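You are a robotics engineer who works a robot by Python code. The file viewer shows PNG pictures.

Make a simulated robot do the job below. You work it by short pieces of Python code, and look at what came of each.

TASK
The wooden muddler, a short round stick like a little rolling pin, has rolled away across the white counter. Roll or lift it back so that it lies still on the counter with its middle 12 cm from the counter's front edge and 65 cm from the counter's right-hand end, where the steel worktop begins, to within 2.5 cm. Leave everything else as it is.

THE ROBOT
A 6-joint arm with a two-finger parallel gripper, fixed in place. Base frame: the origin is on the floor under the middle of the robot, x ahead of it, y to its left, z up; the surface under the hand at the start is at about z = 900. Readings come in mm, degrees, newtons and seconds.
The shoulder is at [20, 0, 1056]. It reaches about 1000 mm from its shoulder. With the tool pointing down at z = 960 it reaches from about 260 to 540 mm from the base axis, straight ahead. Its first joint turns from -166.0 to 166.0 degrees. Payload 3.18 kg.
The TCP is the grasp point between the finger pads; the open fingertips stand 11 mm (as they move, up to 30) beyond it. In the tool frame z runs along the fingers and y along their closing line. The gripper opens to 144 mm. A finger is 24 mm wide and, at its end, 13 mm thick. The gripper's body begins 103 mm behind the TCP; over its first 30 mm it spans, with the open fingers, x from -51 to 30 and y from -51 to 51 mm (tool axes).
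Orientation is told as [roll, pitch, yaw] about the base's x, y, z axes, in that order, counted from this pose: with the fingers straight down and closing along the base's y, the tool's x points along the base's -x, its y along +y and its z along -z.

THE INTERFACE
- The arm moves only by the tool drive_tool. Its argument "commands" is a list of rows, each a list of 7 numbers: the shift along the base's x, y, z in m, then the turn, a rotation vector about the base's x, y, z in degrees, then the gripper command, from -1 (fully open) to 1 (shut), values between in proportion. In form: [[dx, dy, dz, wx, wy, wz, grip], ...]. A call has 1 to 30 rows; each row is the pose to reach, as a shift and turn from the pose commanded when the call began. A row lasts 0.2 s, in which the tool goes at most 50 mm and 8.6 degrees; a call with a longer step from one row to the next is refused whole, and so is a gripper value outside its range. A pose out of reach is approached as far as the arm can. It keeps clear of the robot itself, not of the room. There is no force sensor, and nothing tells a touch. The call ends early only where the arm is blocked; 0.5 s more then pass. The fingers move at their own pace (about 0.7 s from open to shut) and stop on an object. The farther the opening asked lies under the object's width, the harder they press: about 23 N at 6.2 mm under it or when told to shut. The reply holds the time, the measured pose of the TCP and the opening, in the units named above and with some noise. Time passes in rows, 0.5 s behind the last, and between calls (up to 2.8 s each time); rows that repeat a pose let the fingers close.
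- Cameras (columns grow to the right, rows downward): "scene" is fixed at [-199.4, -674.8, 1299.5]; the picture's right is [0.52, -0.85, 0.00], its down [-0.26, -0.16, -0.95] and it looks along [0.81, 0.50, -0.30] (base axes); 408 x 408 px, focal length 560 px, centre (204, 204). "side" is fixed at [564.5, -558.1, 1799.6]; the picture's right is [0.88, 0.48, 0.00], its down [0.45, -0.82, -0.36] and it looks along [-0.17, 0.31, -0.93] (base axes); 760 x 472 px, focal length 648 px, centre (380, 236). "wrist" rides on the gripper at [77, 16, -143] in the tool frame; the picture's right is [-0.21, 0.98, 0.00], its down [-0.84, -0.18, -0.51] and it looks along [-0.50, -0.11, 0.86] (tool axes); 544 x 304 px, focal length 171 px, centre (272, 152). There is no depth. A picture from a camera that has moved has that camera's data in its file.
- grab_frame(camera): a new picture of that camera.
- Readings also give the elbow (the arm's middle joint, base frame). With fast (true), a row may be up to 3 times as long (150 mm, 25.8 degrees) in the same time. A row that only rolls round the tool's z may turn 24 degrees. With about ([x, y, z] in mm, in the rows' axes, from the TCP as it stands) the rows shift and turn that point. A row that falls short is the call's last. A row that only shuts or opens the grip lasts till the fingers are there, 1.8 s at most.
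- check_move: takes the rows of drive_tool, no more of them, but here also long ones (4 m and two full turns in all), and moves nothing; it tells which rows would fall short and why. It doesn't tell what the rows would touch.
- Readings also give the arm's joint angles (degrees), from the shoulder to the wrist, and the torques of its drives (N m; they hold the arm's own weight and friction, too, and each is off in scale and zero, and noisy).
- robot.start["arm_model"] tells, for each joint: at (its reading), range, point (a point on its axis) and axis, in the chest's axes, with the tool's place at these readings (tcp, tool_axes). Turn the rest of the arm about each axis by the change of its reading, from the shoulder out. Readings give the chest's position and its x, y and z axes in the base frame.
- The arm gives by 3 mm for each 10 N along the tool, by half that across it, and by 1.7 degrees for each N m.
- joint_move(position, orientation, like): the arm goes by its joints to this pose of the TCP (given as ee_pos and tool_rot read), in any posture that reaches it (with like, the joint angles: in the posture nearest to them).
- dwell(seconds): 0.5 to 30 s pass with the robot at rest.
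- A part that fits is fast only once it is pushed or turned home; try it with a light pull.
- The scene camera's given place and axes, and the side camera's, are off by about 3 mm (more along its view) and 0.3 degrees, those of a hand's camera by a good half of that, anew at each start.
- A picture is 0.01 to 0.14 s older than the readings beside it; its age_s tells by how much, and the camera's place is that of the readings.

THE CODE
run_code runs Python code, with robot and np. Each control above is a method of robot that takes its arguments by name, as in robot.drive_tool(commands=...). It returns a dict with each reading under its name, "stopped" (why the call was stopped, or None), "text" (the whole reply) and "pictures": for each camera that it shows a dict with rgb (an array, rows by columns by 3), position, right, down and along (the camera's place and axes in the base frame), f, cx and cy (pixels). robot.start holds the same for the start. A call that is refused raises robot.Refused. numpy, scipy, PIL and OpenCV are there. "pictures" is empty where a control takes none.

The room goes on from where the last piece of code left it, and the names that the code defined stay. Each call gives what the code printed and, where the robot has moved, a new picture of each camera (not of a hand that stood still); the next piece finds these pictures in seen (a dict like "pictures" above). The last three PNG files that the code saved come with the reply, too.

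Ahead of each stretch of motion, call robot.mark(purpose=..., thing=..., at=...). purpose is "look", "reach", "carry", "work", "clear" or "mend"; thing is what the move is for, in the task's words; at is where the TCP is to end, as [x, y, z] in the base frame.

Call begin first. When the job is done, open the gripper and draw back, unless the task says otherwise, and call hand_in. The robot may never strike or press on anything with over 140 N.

Request:
begin()

```text
The code runs in /workdir/runs/start0.
t: 0.0
ee_pos: [437.8, -27.3, 957.2]
tool_rot: [-0.1, 0.0, 0.0]
gripper_width: 144.0
joint angles: [3.7, 16.1, 0.0, 116.8, 0.0, 47.1, -3.7]
joint torques: [0.63, -19.26, -0.43, -6.52, 0.33, -0.17, -0.18]
elbow: [164.2, -10.4, 1423.8]
chest position: [-0.7, 1.2, 1056.0]
chest axes: [[1.0, 0.0, 0.0], [0.0, 1.0, 0.0], [0.0, 0.0, 1.0]]
at 0 s; pictures: scene, wrist, side
```

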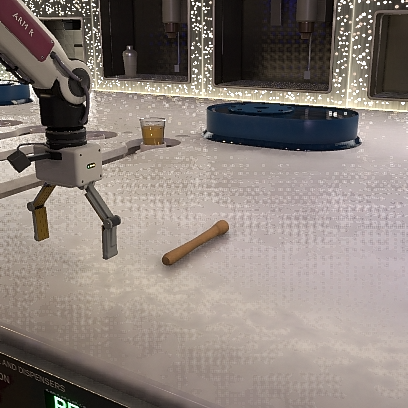

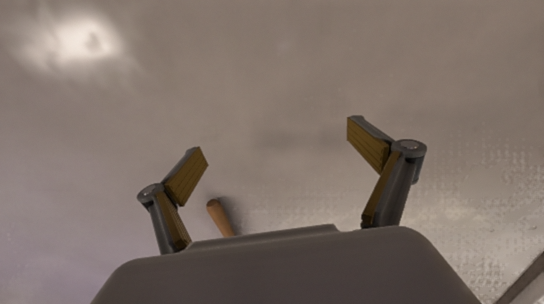

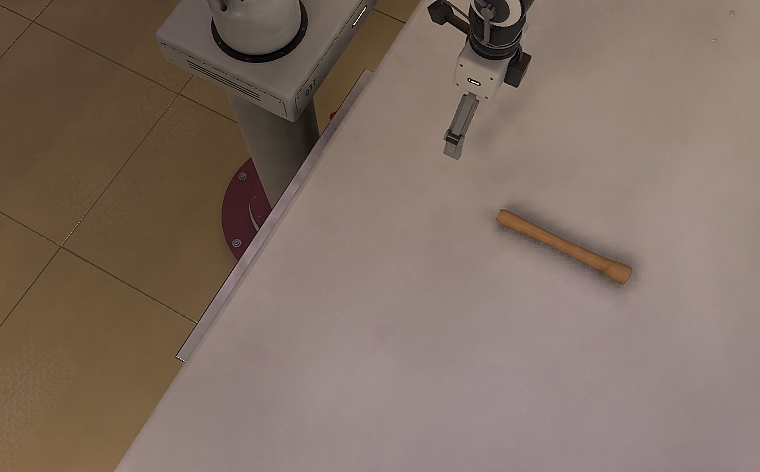

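```python
from PIL import Image
import json
print({k:v for k,v in robot.start.items() if k not in('pictures',)})
for k,p in robot.start['pictures'].items():
    print(k,{a:b for a,b in p.items() if a!='rgb'})
    im=Image.fromarray(p['rgb']); s=3 if k!='side' else 2
    im.resize((im.width*s,im.height*s),Image.LANCZOS).save(f'{k}_big.png')
```

```text
{'stopped': None, 'text': 't: 0.0\nee_pos: [437.8, -27.3, 957.2]\ntool_rot: [-0.1, 0.0, 0.0]\ngripper_width: 144.0\njoint angles: [3.7, 16.1, 0.0, 116.8, 0.0, 47.1, -3.7]\njoint torques: [0.63, -19.26, -0.43, -6.52, 0.33, -0.17, -0.18]\nelbow: [164.2, -10.4, 1423.8]\nchest position: [-0.7, 1.2, 1056.0]\nchest axes: [[1.0, 0.0, 0.0], [0.0, 1.0, 0.0], [0.0, 0.0, 1.0]]', 't': 0.0, 'ee_pos': [437.8, -27.3, 957.2], 'tool_rot': [-0.1, 0.0, 0.0], 'gripper_width': 144.0, 'joint angles': [3.7, 16.1, 0.0, 116.8, 0.0, 47.1, -3.7], 'joint torques': [0.63, -19.26, -0.43, -6.52, 0.33, -0.17, -0.18], 'elbow': [164.2, -10.4, 1423.8], 'chest position': [-0.7, 1.2, 1056.0], 'chest axes': [[1.0, 0.0, 0.0], [0.0, 1.0, 0.0], [0.0, 0.0, 1.0]], 'arm_model': {'at': [3.7, 16.13, 0.0, 116.76, 0.0, 47.09, -3.7], 'range': [[-164.0, 164.0], [-84.0, 118.0], [0.0, 0.0], [2.0, 147.0], [-164.0, 164.0], [-115.0, 55.0], [-172.0, 172.0]], 'point': [[20.0, 0.0, -168.4], [20.0, 0.0, 0.0], [52.7, -2.1, 113.4], [165.8, -9.4, 367.3], [270.5, -16.2, 322.1], [437.8, -27.1, 166.3], [437.8, -27.1, 96.3]], 'axis': [[0.0, 0.0, -1.0], [0.0646, 0.9979, 0.0], [0.0, 0.0, 0.0], [0.0646, 0.9979, 0.0], [0.7311, -0.0473, -0.6806], [0.0647, 0.9979, 0.0], [0.0003, 0.0, -1.0]], 'slides': [False, False, False, False, False, False, False], 'tcp': [437.9, -27.0, -99.7], 'tool_axes': [[-1.0, 0.0001, -0.0003], [0.0001, 1.0, 0.0], [0.0003, 0.0, -1.0]]}}
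scene {'position': array([-199.4, -674.8, 1299.5]), 'right': array([ 0.5224, -0.8527,  0.    ]), 'down': array([-0.2552, -0.1564, -0.9542]), 'along': array([ 0.8136,  0.4985, -0.2993]), 'f': 560.5, 'cx': 204.0, 'cy': 204.0, 'age_s': 0.049}
wrist {'position': array([ 361.5,   -9.5, 1100.1]), 'right': array([ 0.2075,  0.9783, -0.0013]), 'down': array([ 0.8431, -0.1781,  0.5074]), 'along': array([ 0.4962, -0.1064, -0.8617]), 'f': 170.7, 'cx': 272.0, 'cy': 152.0, 'age_s': 0.042}
side {'position': array([ 564.5, -558.1, 1799.6]), 'right': array([0.8784, 0.4779, 0.    ]), 'down': array([ 0.4467, -0.8211, -0.3553]), 'along': array([-0.1698,  0.3121, -0.9347]), 'f': 648.4, 'cx': 380.0, 'cy': 236.0, 'age_s': 0.039}
at 0 s; pictures: scene_big.png, wrist_big.png, side_big.png
```

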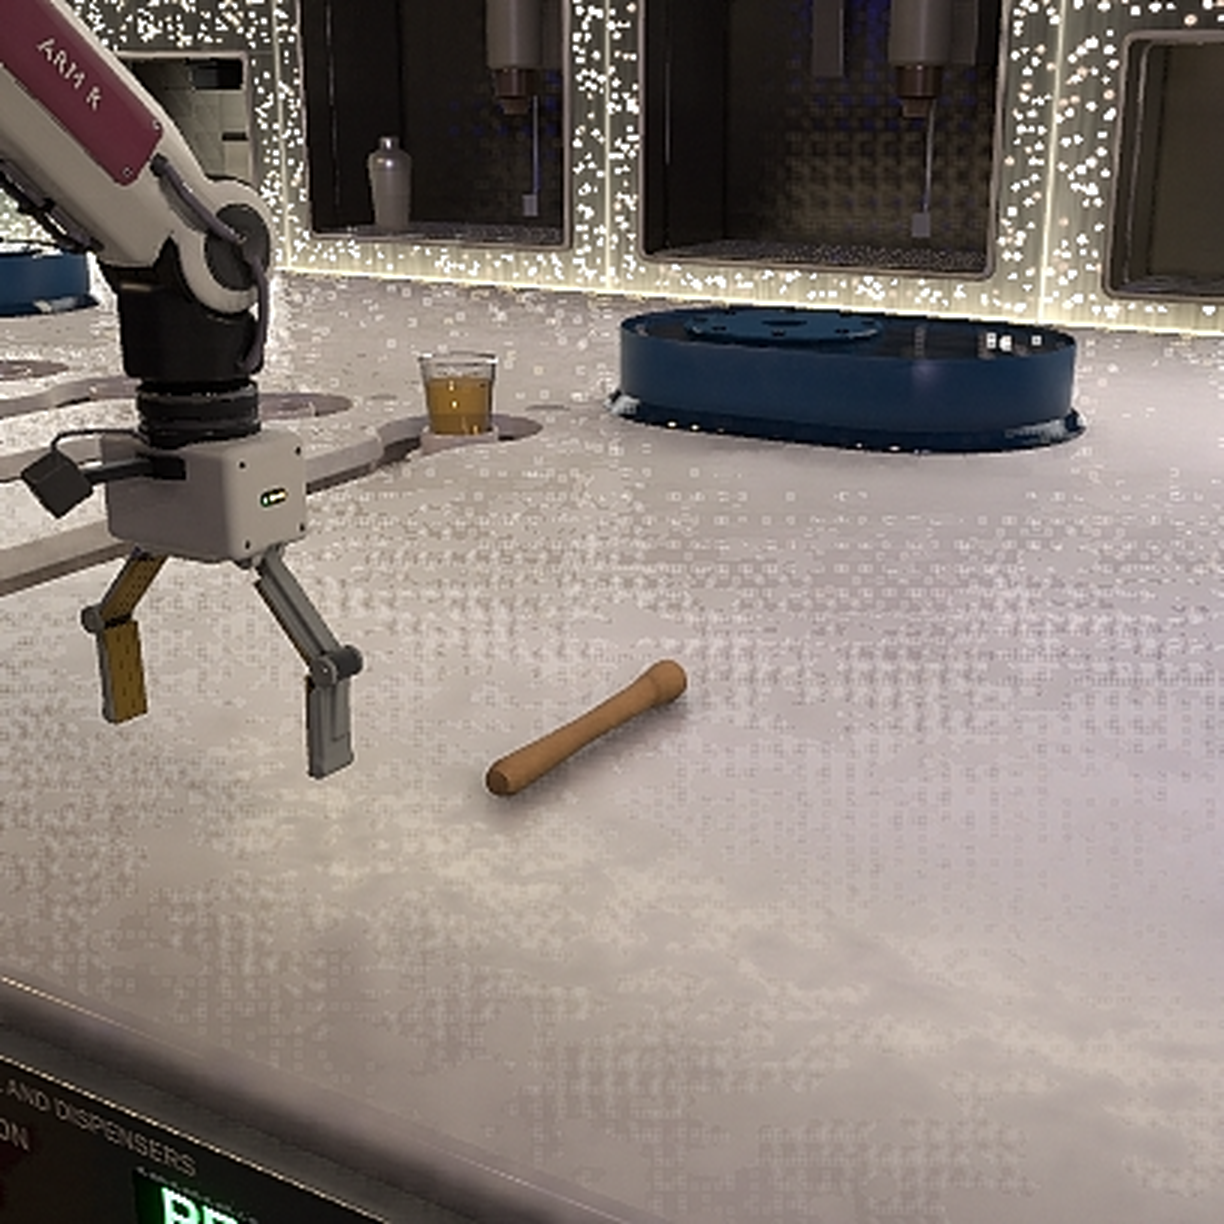

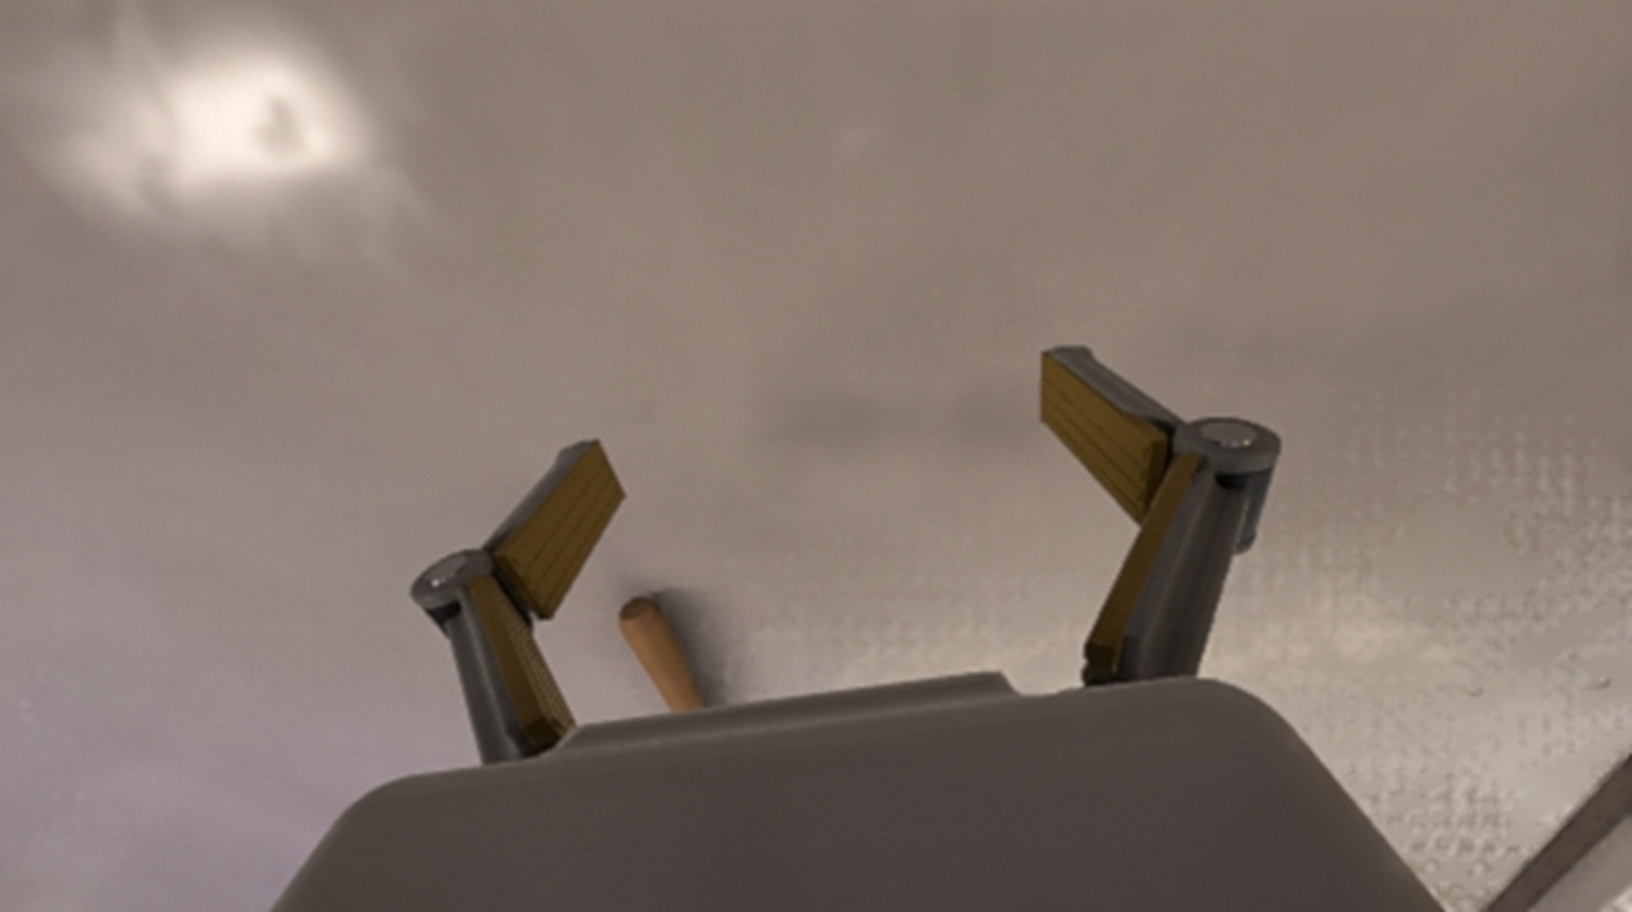

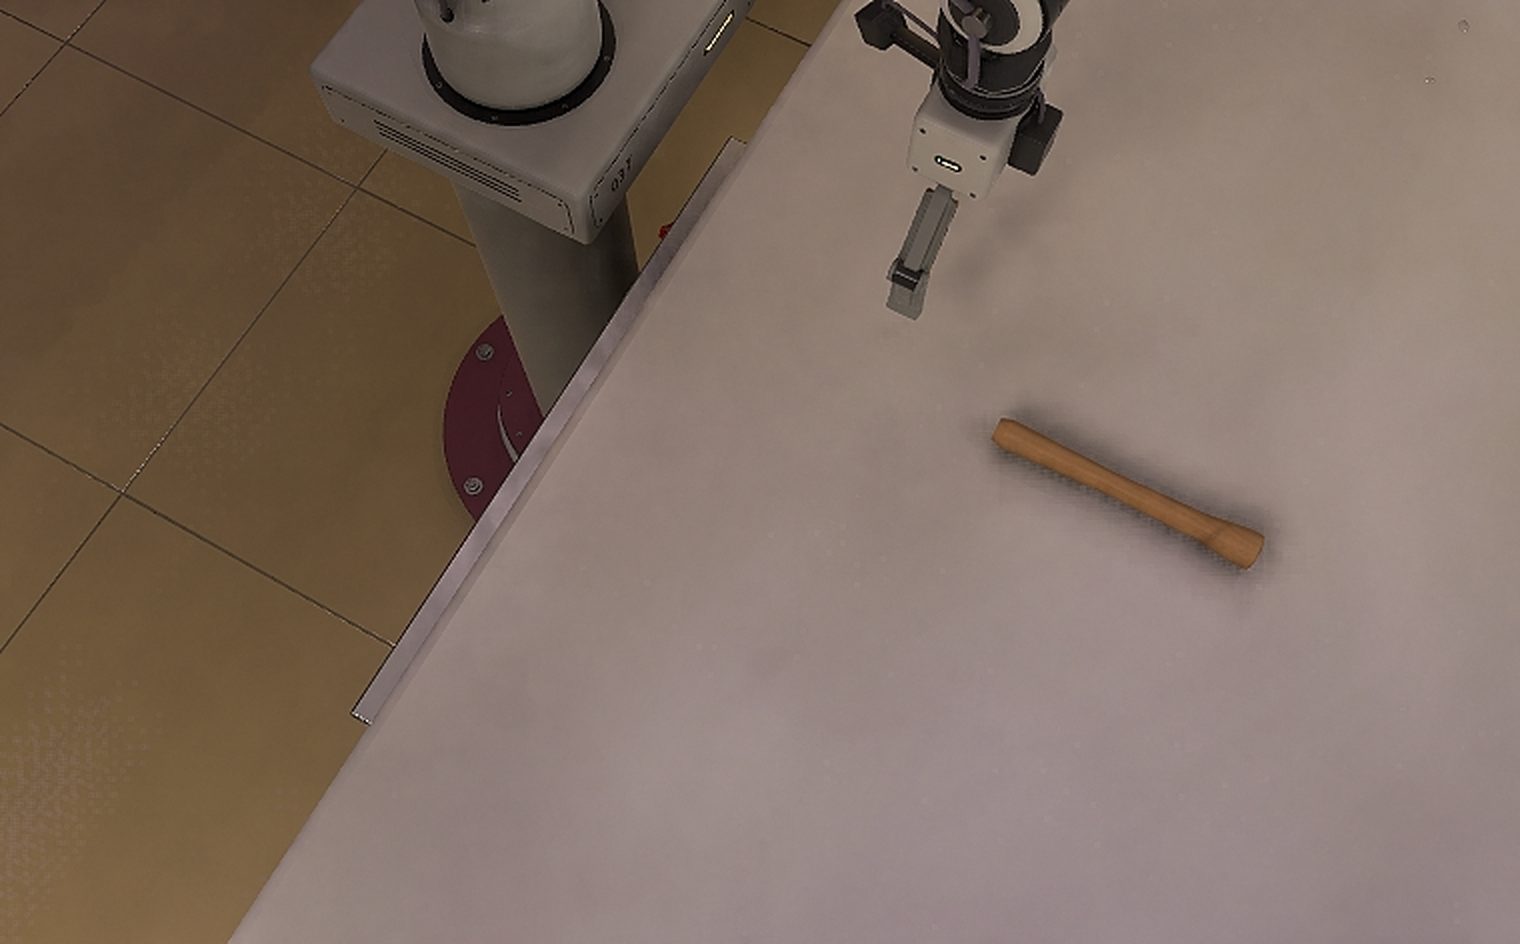

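```python
P=robot.start['pictures']
def ray(p,u,v):
    d=np.array(p['along'])+np.array(p['right'])*(u-p['cx'])/p['f']+np.array(p['down'])*(v-p['cy'])/p['f']
    return np.array(p['position'],float),d/np.linalg.norm(d)
def bp(p,u,v,z=900):
    o,d=ray(p,u,v); return o+d*(z-o[2])/d[2]
def proj(p,X):
    d=np.array(X,float)-p['position']; z=d@p['along']
    return np.array([p['cx']+p['f']*(d@p['right'])/z,p['cy']+p['f']*(d@p['down'])/z])
def tri(obs):
    A=np.zeros((3,3));b=np.zeros(3)
    rs=[ray(*o) for o in obs]
    for o,d in rs:
        M=np.eye(3)-np.outer(d,d);A+=M;b+=M@o
    X=np.linalg.solve(A,b)
    return X,[np.linalg.norm(np.cross(X-o,d)) for o,d in rs]
np.set_printoptions(precision=1,suppress=True)
s=P['side'];c=P['scene'];w=P['wrist']
for uv in [(114,472),(186,362),(373,72),(420,0),(760,472),(760,0),(400,472)]: print('side',uv,bp(s,*uv))
for uv in [(0,325),(210,408),(408,408),(408,200),(408,112),(0,190)]: print('scene',uv,bp(c,*uv))
for uv in [(0,0),(0,152),(0,303),(272,0),(543,0),(543,250),(500,303)]: print('wrist',uv,bp(w,*uv))
print(tri([(s,499,215),(c,166,260),(w,213,203)]))
print(tri([(s,628,276),(c,224,225)]))
```

```text
side (114, 472) [ 253.7 -712.7  900. ]
side (186, 362) [ 254.6 -549.5  900. ]
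side (373, 72) [253.3 -10.1 900. ]
side (420, 0) [253.8 157.3 900. ]
side (760, 472) [ 993.6 -310.1  900. ]
side (760, 0) [768.2 437.2 900. ]
side (400, 472) [ 581.3 -534.4  900. ]
scene (0, 325) [250. -62. 900.]
scene (210, 408) [ 249.4 -407.6  900. ]
scene (408, 408) [ 363.4 -593.7  900. ]
scene (408, 200) [1174.  -416.3  900. ]
scene (408, 112) [2728.3  -76.1  900. ]
scene (0, 190) [714.  503.9 900. ]
wrist (0, 0) [ 272.2 -239.4  900. ]
wrist (0, 152) [ 400.  -397.1  900. ]
wrist (0, 303) [ 805.4 -897.4  900. ]
wrist (272, 0) [322.7  -1.5 900. ]
wrist (543, 0) [372.9 234.7 900. ]
wrist (543, 250) [819.3 460.5 900. ]
wrist (500, 303) [1094.7  493.8  900. ]
(array([ 542.4, -144. ,  909.7]), [np.float64(2.8018529492033233), np.float64(2.0898785578726113), np.float64(1.1234848574758918)])
(array([ 743.3, -146.4,  915.4]), [np.float64(1.0976378318098567), np.float64(1.0976378318098443)])
at 0 s; pictures: none, as the robot has not moved
```

```python
import cv2
def avg(cam,n=5):
    fr=[robot.grab_frame(camera=cam)['pictures'][cam] for _ in range(n)]
    p=dict(fr[-1]); p['rgb']=np.mean([f['rgb'].astype(float) for f in fr],0).round().astype(np.uint8)
    for k in('position','right','down','along'): p[k]=np.mean([f[k] for f in fr],0)
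    return p
S0=avg('side');C0=avg('scene');W0=avg('wrist')
def crop(p,box,s,name,gain=1):
    a=np.clip(p['rgb'].astype(float)*gain,0,255).astype(np.uint8)
    im=Image.fromarray(a).crop(box); im.resize((im.width*s,im.height*s),Image.BICUBIC).save(name)
crop(S0,(485,195,645,295),8,'a.png',1.3)
crop(C0,(150,205,240,280),12,'b.png',1.2)
crop(S0,(100,320,240,472),7,'c.png',1.5)
```

```text
at 0 s; pictures: a.png, b.png, c.png
```

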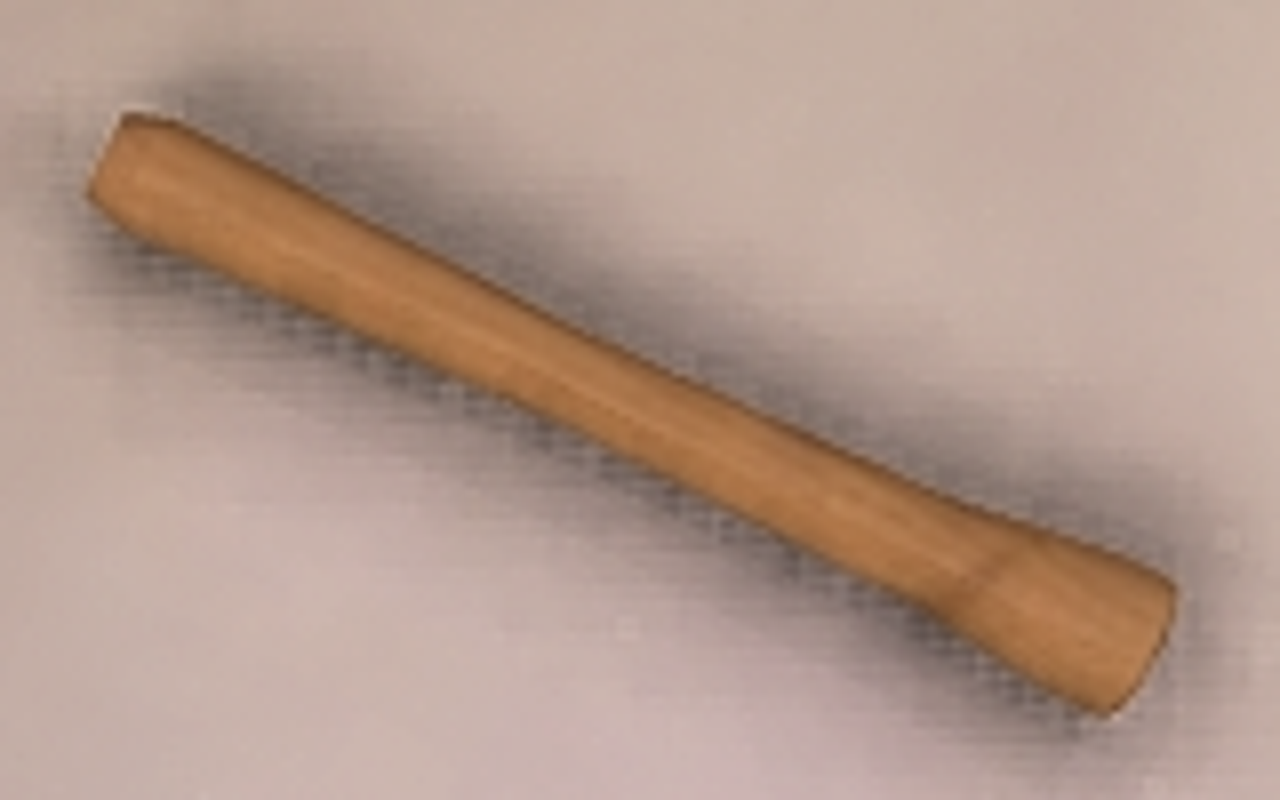

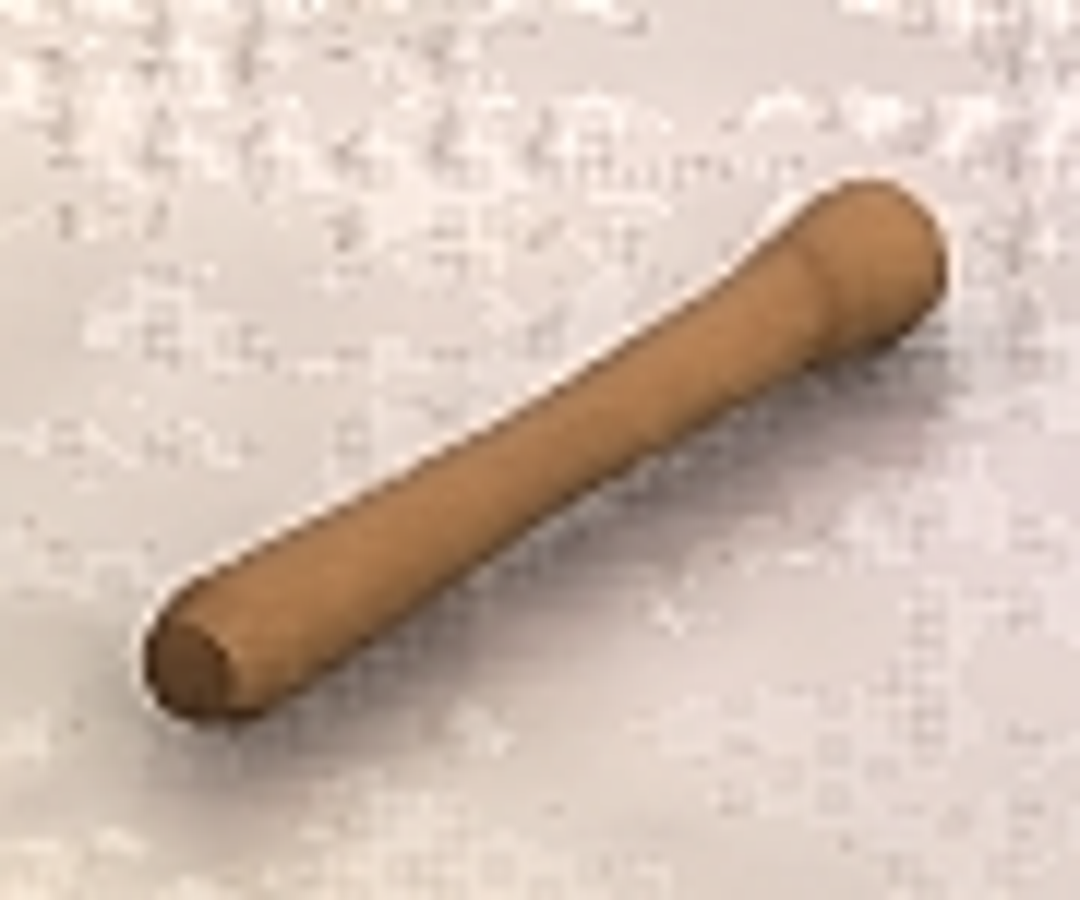

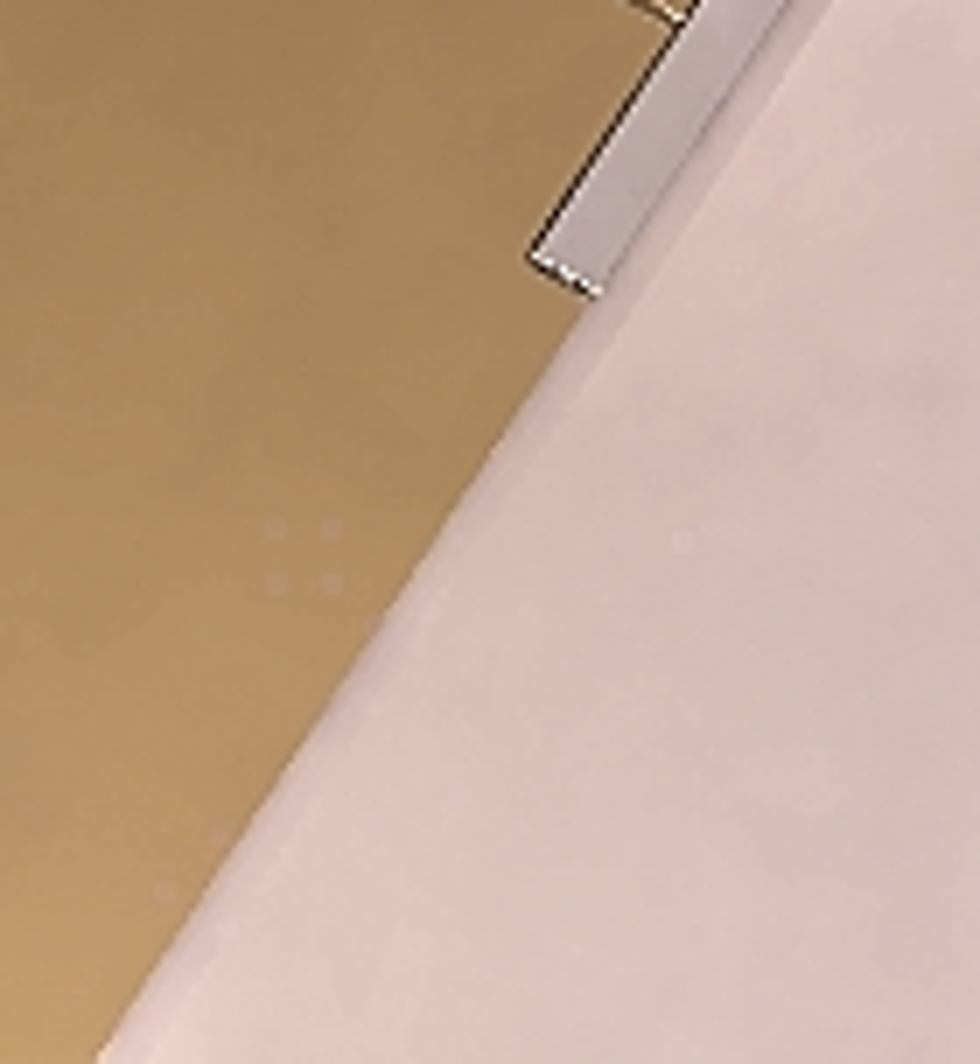

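```python
from scipy.spatial.transform import Rotation as Rot
eA=(485+105/8,195+155/8); eB=(485+1141/8,195+648/8)
print(tri([(S0,*eA),(C0,150+190/12,205+668/12),(W0,637/3,607/3)]))
print(tri([(S0,*eB),(C0,150+880/12,205+260/12)]))
A=bp(S0,*eA,912);B=bp(S0,*eB,915);print(A,B,np.linalg.norm(B-A),(A+B)/2)
def mask(p):
    a=p['rgb'].astype(float); m=((a[...,0]-a[...,2])/(a.sum(2)+1)>0.15)&(a[...,0]>1.25*a[...,1])
    return m
m=mask(S0); vv,uu=np.nonzero(m[190:300,480:650]); pts=np.array([bp(S0,u+480.5,v+190.5,913) for u,v in zip(uu,vv)])
for x in range(535,755,15):
    q=pts[(pts[:,0]>=x)&(pts[:,0]<x+15)]
    if len(q): print(x,round(q[:,1].mean(),1),round(np.ptp(q[:,1]),1))
# reach check
cur=np.array([437.8,-27.3,957.2])
for pitch in (-10,-15,-20,-25,-30):
    rows=[[*((np.array(t)-cur)/1000),0,pitch,0,0] for t in ([620,-145,1000],[643,-145,915],[630,-145,1050])]
    print(pitch,robot.check_move(commands=rows)['text'])
```

```text
(array([ 540.8, -144.3,  909.5]), [np.float64(2.179545124569163), np.float64(1.578681429027465), np.float64(0.9579963185139024)])
(array([ 743.6, -144.7,  911.3]), [np.float64(1.1388836848848696), np.float64(1.1388836848849122)])
[ 540.8 -147.8  912. ] [ 743.2 -147.6  915. ] 202.42484901052765 [ 642.  -147.7  913.5]
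535 -148.2 23.2
550 -148.3 24.7
565 -148.0 23.9
580 -148.2 23.1
595 -148.3 21.6
610 -147.7 20.8
625 -147.8 19.2
640 -147.8 19.9
655 -147.7 20.1
670 -147.7 21.4
685 -147.5 21.9
700 -147.6 25.4
715 -147.4 28.8
730 -146.8 30.3
745 -144.8 18.9
-10 would fall short: row 3 (row 3: joint 5 at its end (1 is at the shoulder); short by 66.0 mm and 0.0 degrees; no clear posture reaches the last pose from here; it does with the tool turned by [15.0, 0.0, 3.0] degrees about the base axes)
-15 every row is in reach
-20 every row is in reach
-25 every row is in reach
-30 every row is in reach
at 0 s; pictures: scene, wrist, side
```

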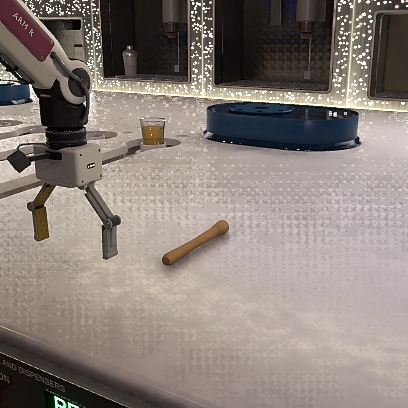

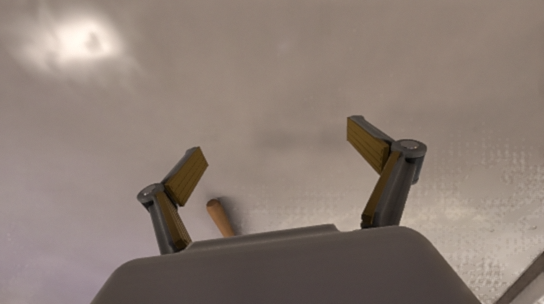

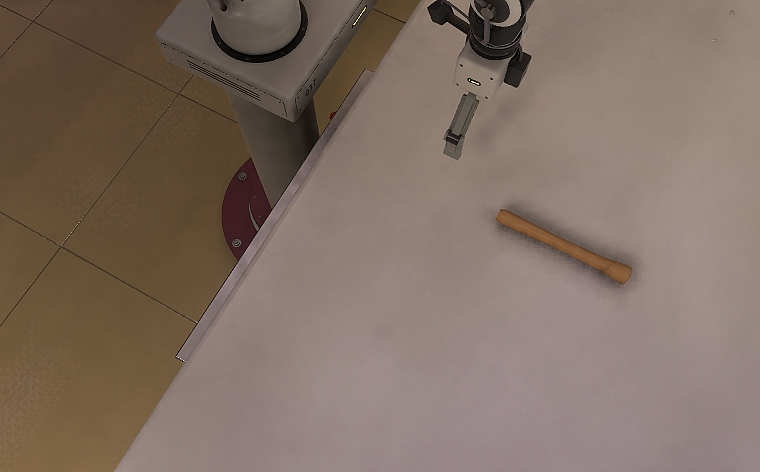

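```python
cmd={'p':np.array([437.8,-27.2,957.0]),'R':Rot.identity(),'g':-1.0}
def g_of(w): return 1-2*w/144
def plan(ctrl,R1,g1,n,gspan=(0,1),rspan=(0,1)):
    pts=np.array([cmd['p']]+[np.array(c,float) for c in ctrl])
    def bez(t):
        q=pts.copy()
        while len(q)>1: q=q[:-1]*(1-t)+q[1:]*t
        return q[0]
    ts=np.linspace(0,1,400); c=np.array([bez(t) for t in ts]); L=np.r_[0,np.cumsum(np.linalg.norm(np.diff(c,axis=0),axis=1))]
    rv=(R1*cmd['R'].inv()).as_rotvec(degrees=True); rows=[]
    for i in range(1,n+1):
        t=i/n; s=0.8*(3*t*t-2*t**3)+0.2*t
        p=np.array([np.interp(s*L[-1],L,c[:,k]) for k in range(3)]) if L[-1]>0 else cmd['p']
        a=np.clip((s-rspan[0])/(rspan[1]-rspan[0]),0,1); b=np.clip((t-gspan[0])/(gspan[1]-gspan[0]),0,1)
        rows.append([*((p-cmd['p'])/1000),*(rv*a),cmd['g']+(g1-cmd['g'])*b])
    return [[float(x) for x in r] for r in rows]
def go(rows):
    r=robot.drive_tool(commands=rows); l=rows[-1]
    cmd['p']=cmd['p']+np.array(l[:3])*1000; cmd['R']=Rot.from_rotvec(l[3:6],degrees=True)*cmd['R']; cmd['g']=l[6]
    print(r['text']); print('stopped',r['stopped'],'cmd',cmd['p']); return r
Rg=Rot.from_euler('y',-15,degrees=True)
pre=[629,-146,980]
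rows=plan([[490,-70,1015],[600,-146,1025],pre],Rg,g_of(60),10,gspan=(0.2,0.8))
print(robot.check_move(commands=rows)['text'])
robot.mark(purpose='reach',thing='wooden muddler',at=pre)
r=go(rows)
```

```text
every row is in reach
t: 2.6
ee_pos: [628.4, -145.9, 980.2]
tool_rot: [0.1, -14.7, 0.1]
gripper_width: 59.7
joint angles: [15.2, 33.1, 0.0, 85.5, 5.3, 47.4, -18.4]
joint torques: [0.38, -27.6, -0.49, -7.74, 0.54, -0.49, -0.18]
elbow: [255.8, -64.6, 1364.9]
joints allow a turn about the tool's z of: [190.0, -150.0]
chest position: [-0.7, 1.2, 1056.0]
chest axes: [[1.0, 0.0, 0.0], [0.0, 1.0, 0.0], [0.0, 0.0, 1.0]]
stopped None cmd [ 629. -146.  980.]
at 3 s; pictures: scene, wrist, side
```

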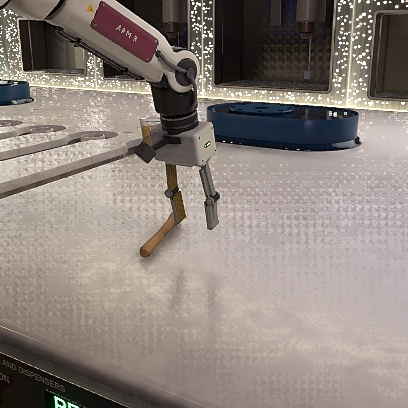

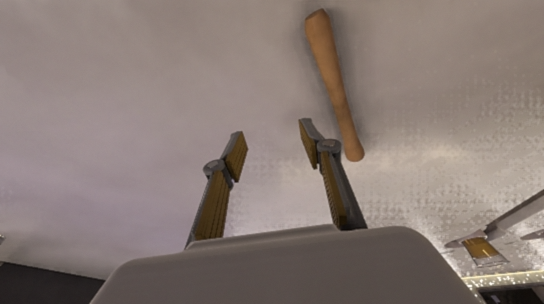

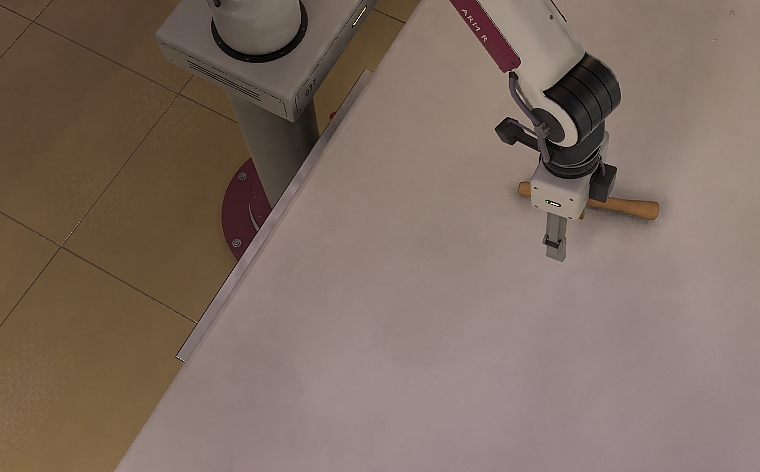

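```python
def mud_side(p,z=913):
    m=mask(p); m[:, :430]=False
    n,lab,st,cen=cv2.connectedComponentsWithStats(m.astype(np.uint8))
    return [(st[i].tolist(),bp(p,*(cen[i]+0.5),z)) for i in range(1,n) if st[i,4]>40]
print('prev',mud_side(r['pictures']['side']))
print('seen',mud_side(seen['side']))
for i in range(4):
    q=robot.grab_frame(camera='side'); print(q.get('t'),mud_side(q['pictures']['side']))
q=robot.grab_frame(camera='wrist'); W1=q['pictures']['wrist']; print(q['text'])
crop(W1,(0,0,544,304),3,'a.png',1.2)
```

```text
Traceback (most recent call last):
  File "code6", line 6, in <module>
    print('prev',mud_side(r['pictures']['side']))
                          ~~~~~~~~~~~~~^^^^^^^^
KeyError: 'side'
at 3 s; pictures: none, as the robot has not moved
```

```python
print(r['pictures'].keys())
print('seen',mud_side(seen['side']))
for i in range(4):
    q=robot.grab_frame(camera='side'); print(q.get('t'),mud_side(q['pictures']['side']))
q=robot.grab_frame(camera='wrist'); W1=q['pictures']['wrist']; print(q['text'])
crop(W1,(0,0,544,304),3,'a.png',1.2)
```

```text
dict_keys([])
seen [([450, 0, 71, 73, 1730], array([390.3, 137.6, 913. ])), ([518, 181, 13, 16, 178], array([558.8, -92. , 913. ])), ([586, 191, 73, 29, 970], array([705.6, -45.2, 913. ]))]
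None [([450, 0, 71, 73, 1731], array([390.2, 137.6, 913. ])), ([518, 181, 13, 16, 177], array([558.8, -91.9, 913. ])), ([586, 191, 73, 29, 970], array([705.6, -45.1, 913. ]))]
None [([450, 0, 71, 73, 1730], array([390.2, 137.6, 913. ])), ([518, 181, 13, 16, 178], array([558.8, -92. , 913. ])), ([586, 196, 73, 24, 964], array([705.8, -45.1, 913. ]))]
None [([450, 0, 71, 73, 1731], array([390.2, 137.6, 913. ])), ([518, 181, 13, 16, 177], array([558.8, -91.9, 913. ])), ([586, 196, 73, 24, 964], array([705.9, -45.1, 913. ]))]
None [([450, 0, 71, 73, 1730], array([390.1, 137.7, 913. ])), ([518, 181, 13, 16, 177], array([558.8, -91.9, 913. ])), ([586, 191, 73, 29, 968], array([705.7, -45.1, 913. ]))]
taken
at 3 s; pictures: a.png
```

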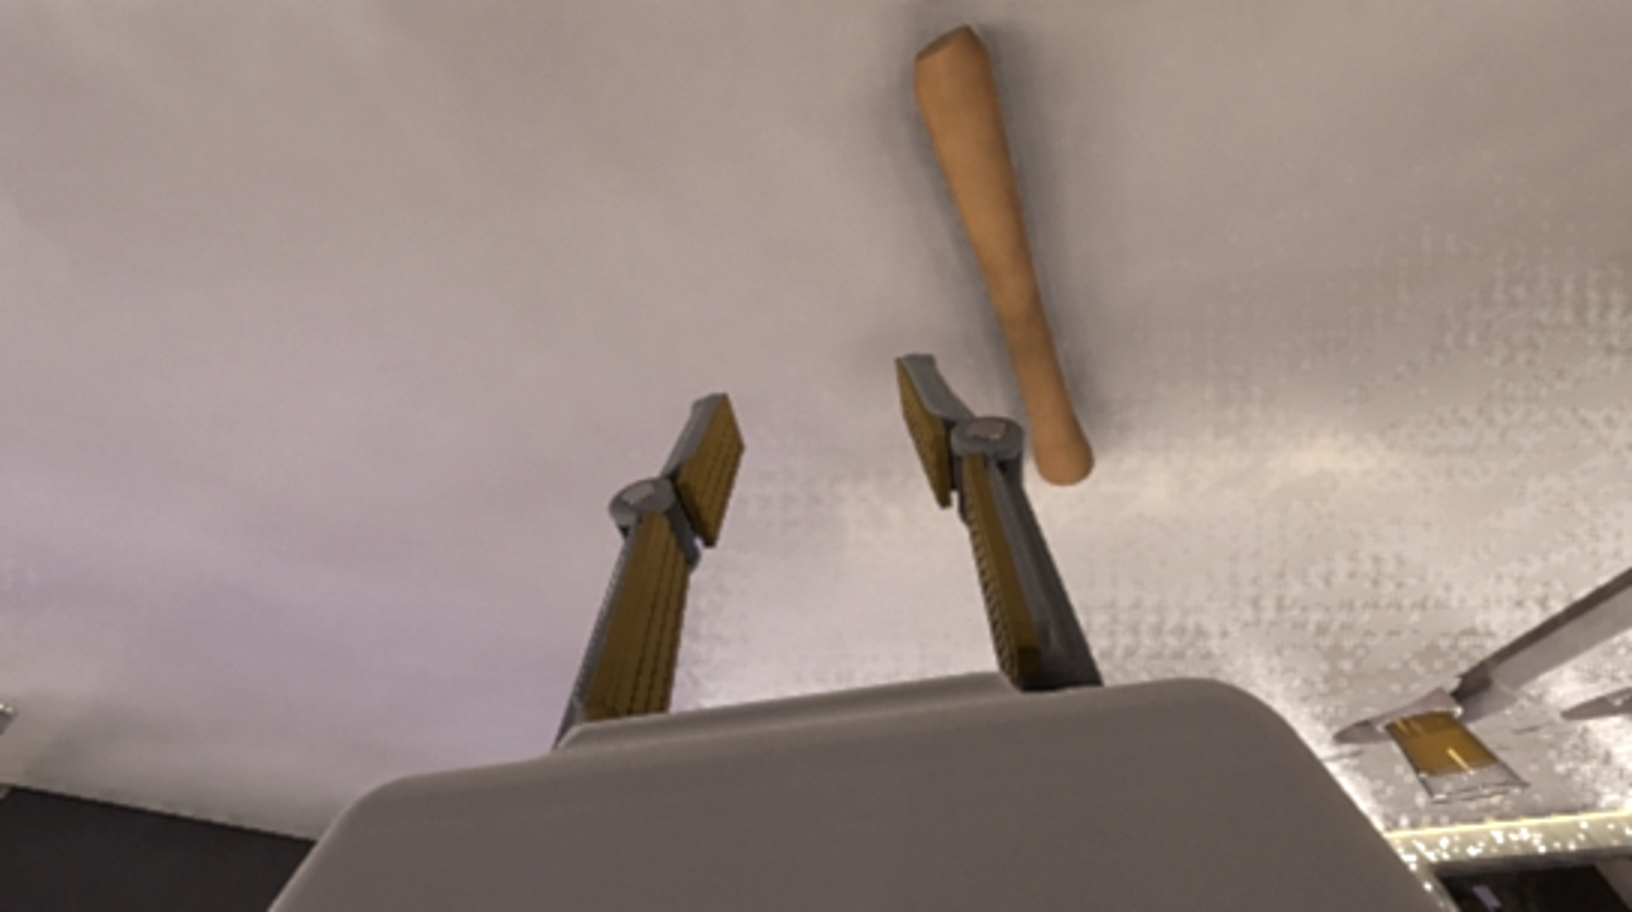

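```python
def mud_wrist(p,z=912):
    m=mask(p); a=p['rgb'].astype(float)
    m&=(a[...,2]>0.33*a[...,0])&(a[...,0]>1.33*a[...,1])
    n,lab,st,cen=cv2.connectedComponentsWithStats(m.astype(np.uint8))
    i=1+np.argmax(st[1:,4]); vv,uu=np.nonzero(lab==i)
    pts=np.array([bp(p,u+.5,v+.5,z) for u,v in zip(uu,vv)])[:,:2]
    c=pts.mean(0); d=np.linalg.svd(pts-c,full_matrices=False)[2][0]; d*=np.sign(d[0]); s=(pts-c)@d
    return c+d*s.min(),c+d*s.max(),round(np.degrees(np.arctan2(d[1],d[0])),1)
print(mud_wrist(W1))
for i in range(2):
    q=robot.dwell(seconds=0.7)
    print(q['t'],mud_wrist(robot.grab_frame(camera='wrist')['pictures']['wrist']),mud_side(robot.grab_frame(camera='side')['pictures']['side'])[1:])
```

```text
(array([545., -88.]), array([759., -21.]), np.float64(17.4))
3.3 (array([545. , -87.9]), array([758.9, -20.9]), np.float64(17.4)) [([518, 181, 13, 16, 171], array([558.5, -92.1, 913. ])), ([586, 196, 73, 24, 964], array([705.9, -45. , 913. ]))]
4.0 (array([545.2, -87.8]), array([759.2, -20.9]), np.float64(17.4)) [([518, 181, 13, 16, 173], array([558.6, -92. , 913. ])), ([586, 193, 73, 27, 965], array([705.8, -45. , 913. ]))]
at 4 s; pictures: scene, wrist, side
```

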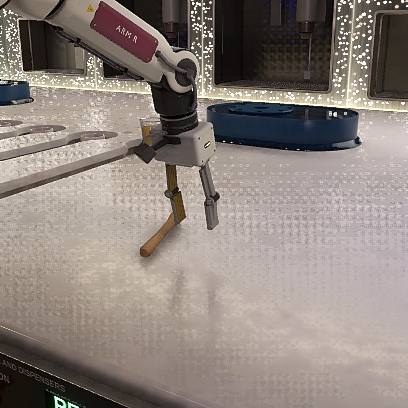

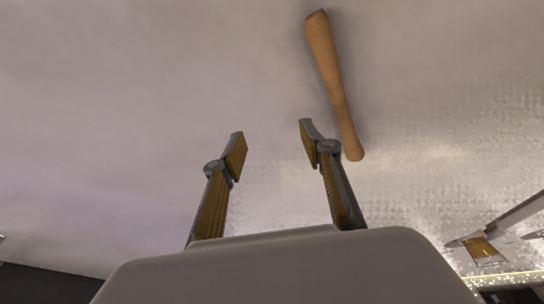

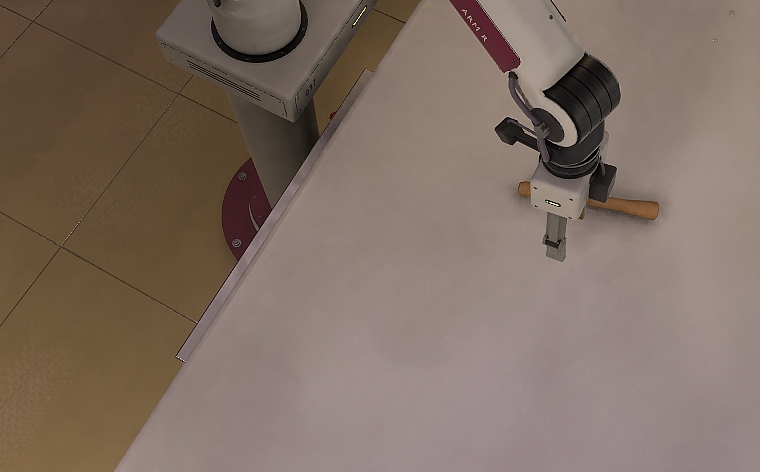

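```python
S1=avg('side');C1=avg('scene');W1=avg('wrist')
crop(S1,(505,165,670,275),8,'a.png',1.3)
crop(C1,(130,180,230,270),12,'b.png',1.2)
crop(W1,(210,0,390,190),6,'c.png',1.2)
```

```text
at 4 s; pictures: a.png, b.png, c.png
```

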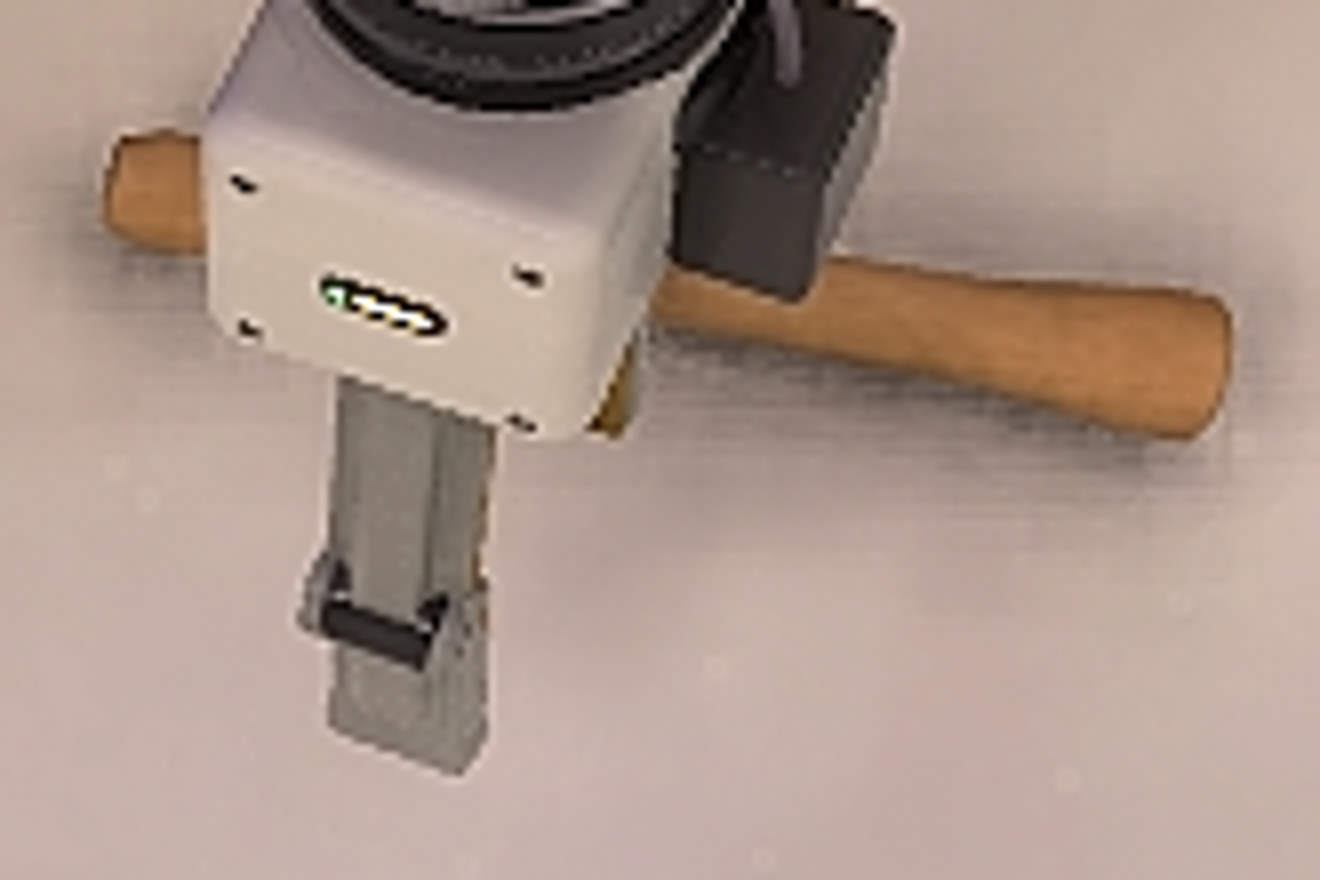

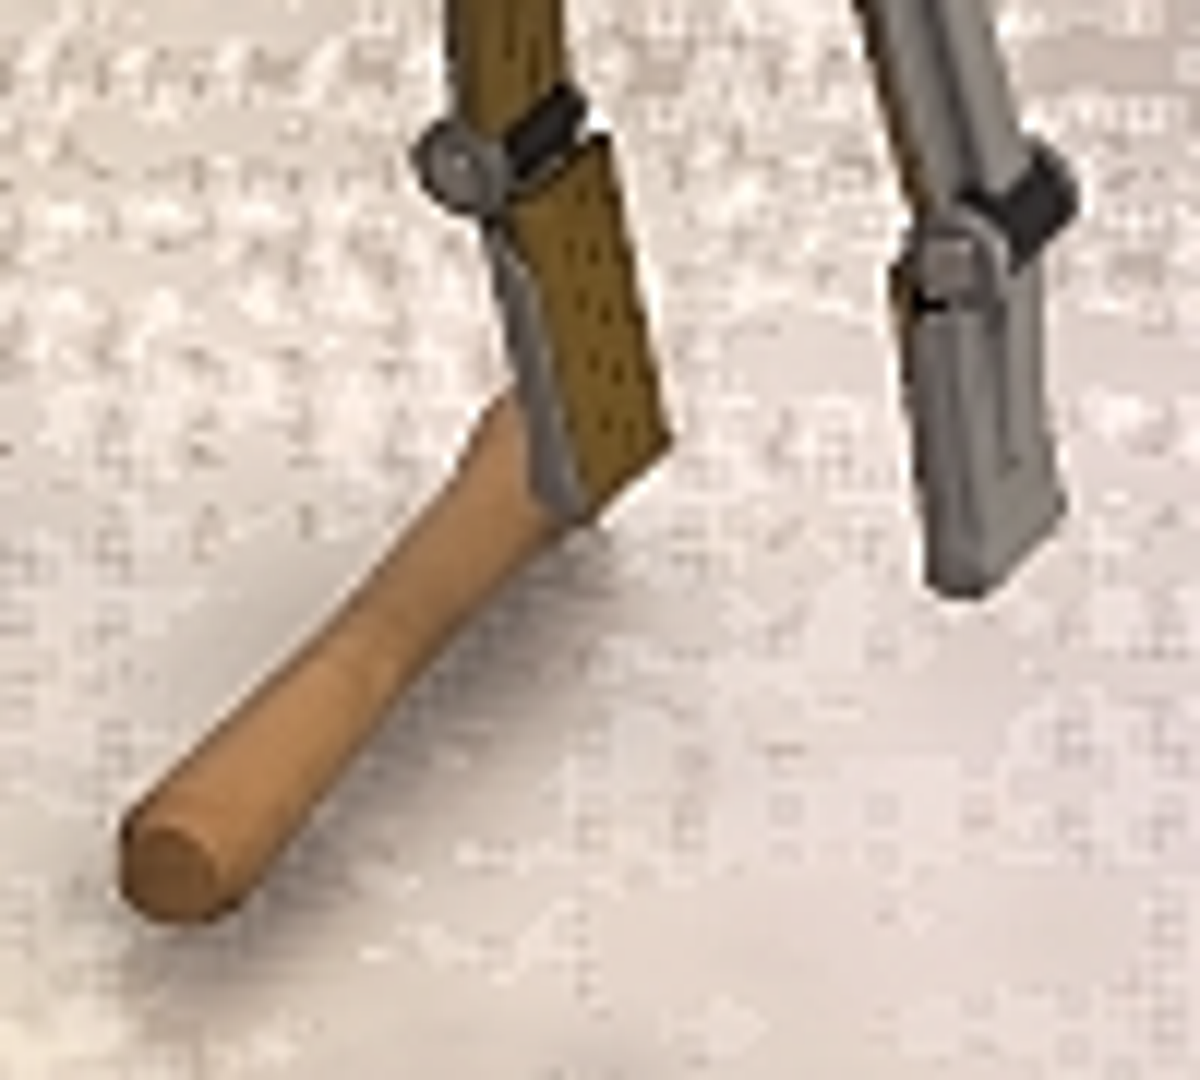

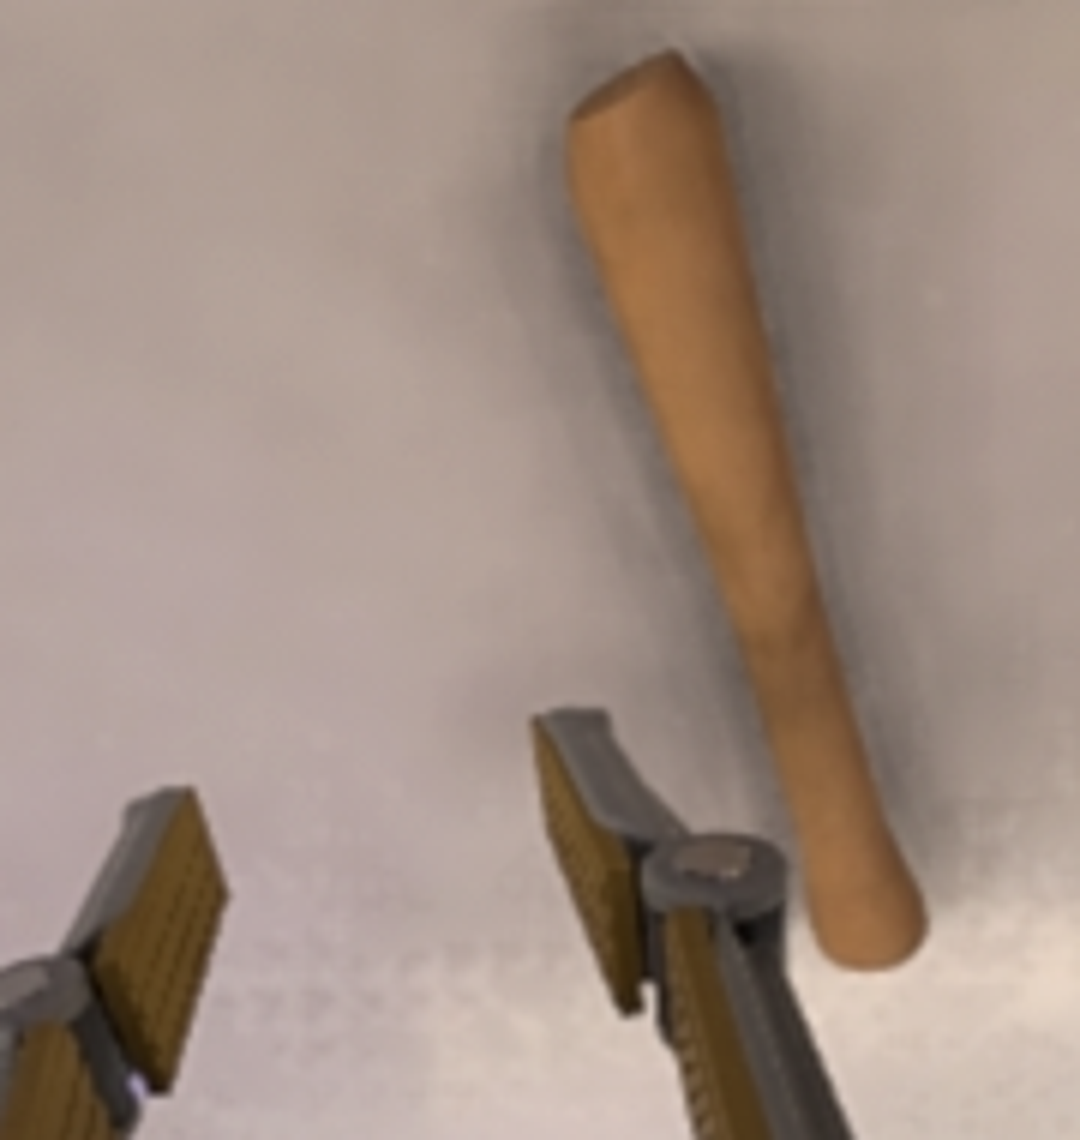

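```python
sS=lambda x,y:(S1,505+x/8,165+y/8); sC=lambda x,y:(C1,130+x/12,180+y/12); sW=lambda x,y:(W1,210+x/6,y/6)
print('handle',tri([sS(113,180),sC(172,870),sW(625,87)]), tri([sS(113,180),sW(625,87)]))
print('head',tri([sS(1212,368),sW(869,925)]))
print('side only',bp(*sS(113,180),911),bp(*sS(1212,368),914))
print('wrist only',bp(*sW(625,87),911),bp(*sW(869,925),914))
# pad corners
T=np.array(q['ee_pos']); Rt=Rot.from_euler('xyz',q['tool_rot'],degrees=True).as_matrix()@np.diag([-1,1,-1])
for nm,obs in [('L near',[sC(590,520),sW(532,716)]),('L far',[sC(673,440),sW(547,830),sS(615,440)]),('R near',[sC(925,585),sW(190,788)]),('R far',[sS(488,738),sW(229,895)])]:
    X,e=tri(obs); print(nm,X,'tool',Rt.T@(X-T),np.round(e,1))
# wrist-only: pad corners lie on planes y=+-w/2
for nm,o,yy in [('Ln',sW(532,716),30),('Lf',sW(547,830),30),('Rn',sW(190,788),-30),('Rf',sW(229,895),-30)]:
    oo,d=ray(*o); oo=Rt.T@(oo-T); d=Rt.T@d
    xx=11 if nm[1]=='n' else -11
    print(nm,oo+d*(yy-oo[1])/d[1], oo+d*(xx-oo[0])/d[0])
```

```text
handle (array([548.5, -89.2, 910.2]), [np.float64(2.817493735347993), np.float64(1.106368004664649), np.float64(3.0040701850473415)]) (array([549.4, -82.9, 892.7]), [np.float64(0.4148824683609781), np.float64(0.4148824683607535)])
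head (array([746.5, -25.7, 906.8]), [np.float64(1.3791114224893235), np.float64(1.379111422489322)])
side only [550.1 -92.3 911. ] [744.8 -31.6 914. ]
wrist only [546.3 -87.2 911. ] [738.8 -28.1 914. ]
L near [ 625.3 -114.5  948.9] tool [10.9 31.1 29.4] [0.2 0.2]
L far [ 648.7 -115.9  954. ] tool [-13.1  29.8  30.3] [1.8 1.6 2.6]
R near [ 624.6 -176.8  950.3] tool [ 11.3 -31.1  27.6] [0.3 0.3]
R far [ 651.8 -178.6  950.2] tool [-15.  -33.   34.7] [0.6 0.6]
Ln [16.7 30.  14.3] [11.  31.2 29.3]
Lf [-5.1 30.  16.5] [-11.   30.9  27.9]
Rn [ 12.9 -30.   22.9] [ 11.  -31.4  27.8]
Rf [-10.7 -30.   25.4] [-11.  -30.2  25.9]
at 4 s; pictures: none, as the robot has not moved
```

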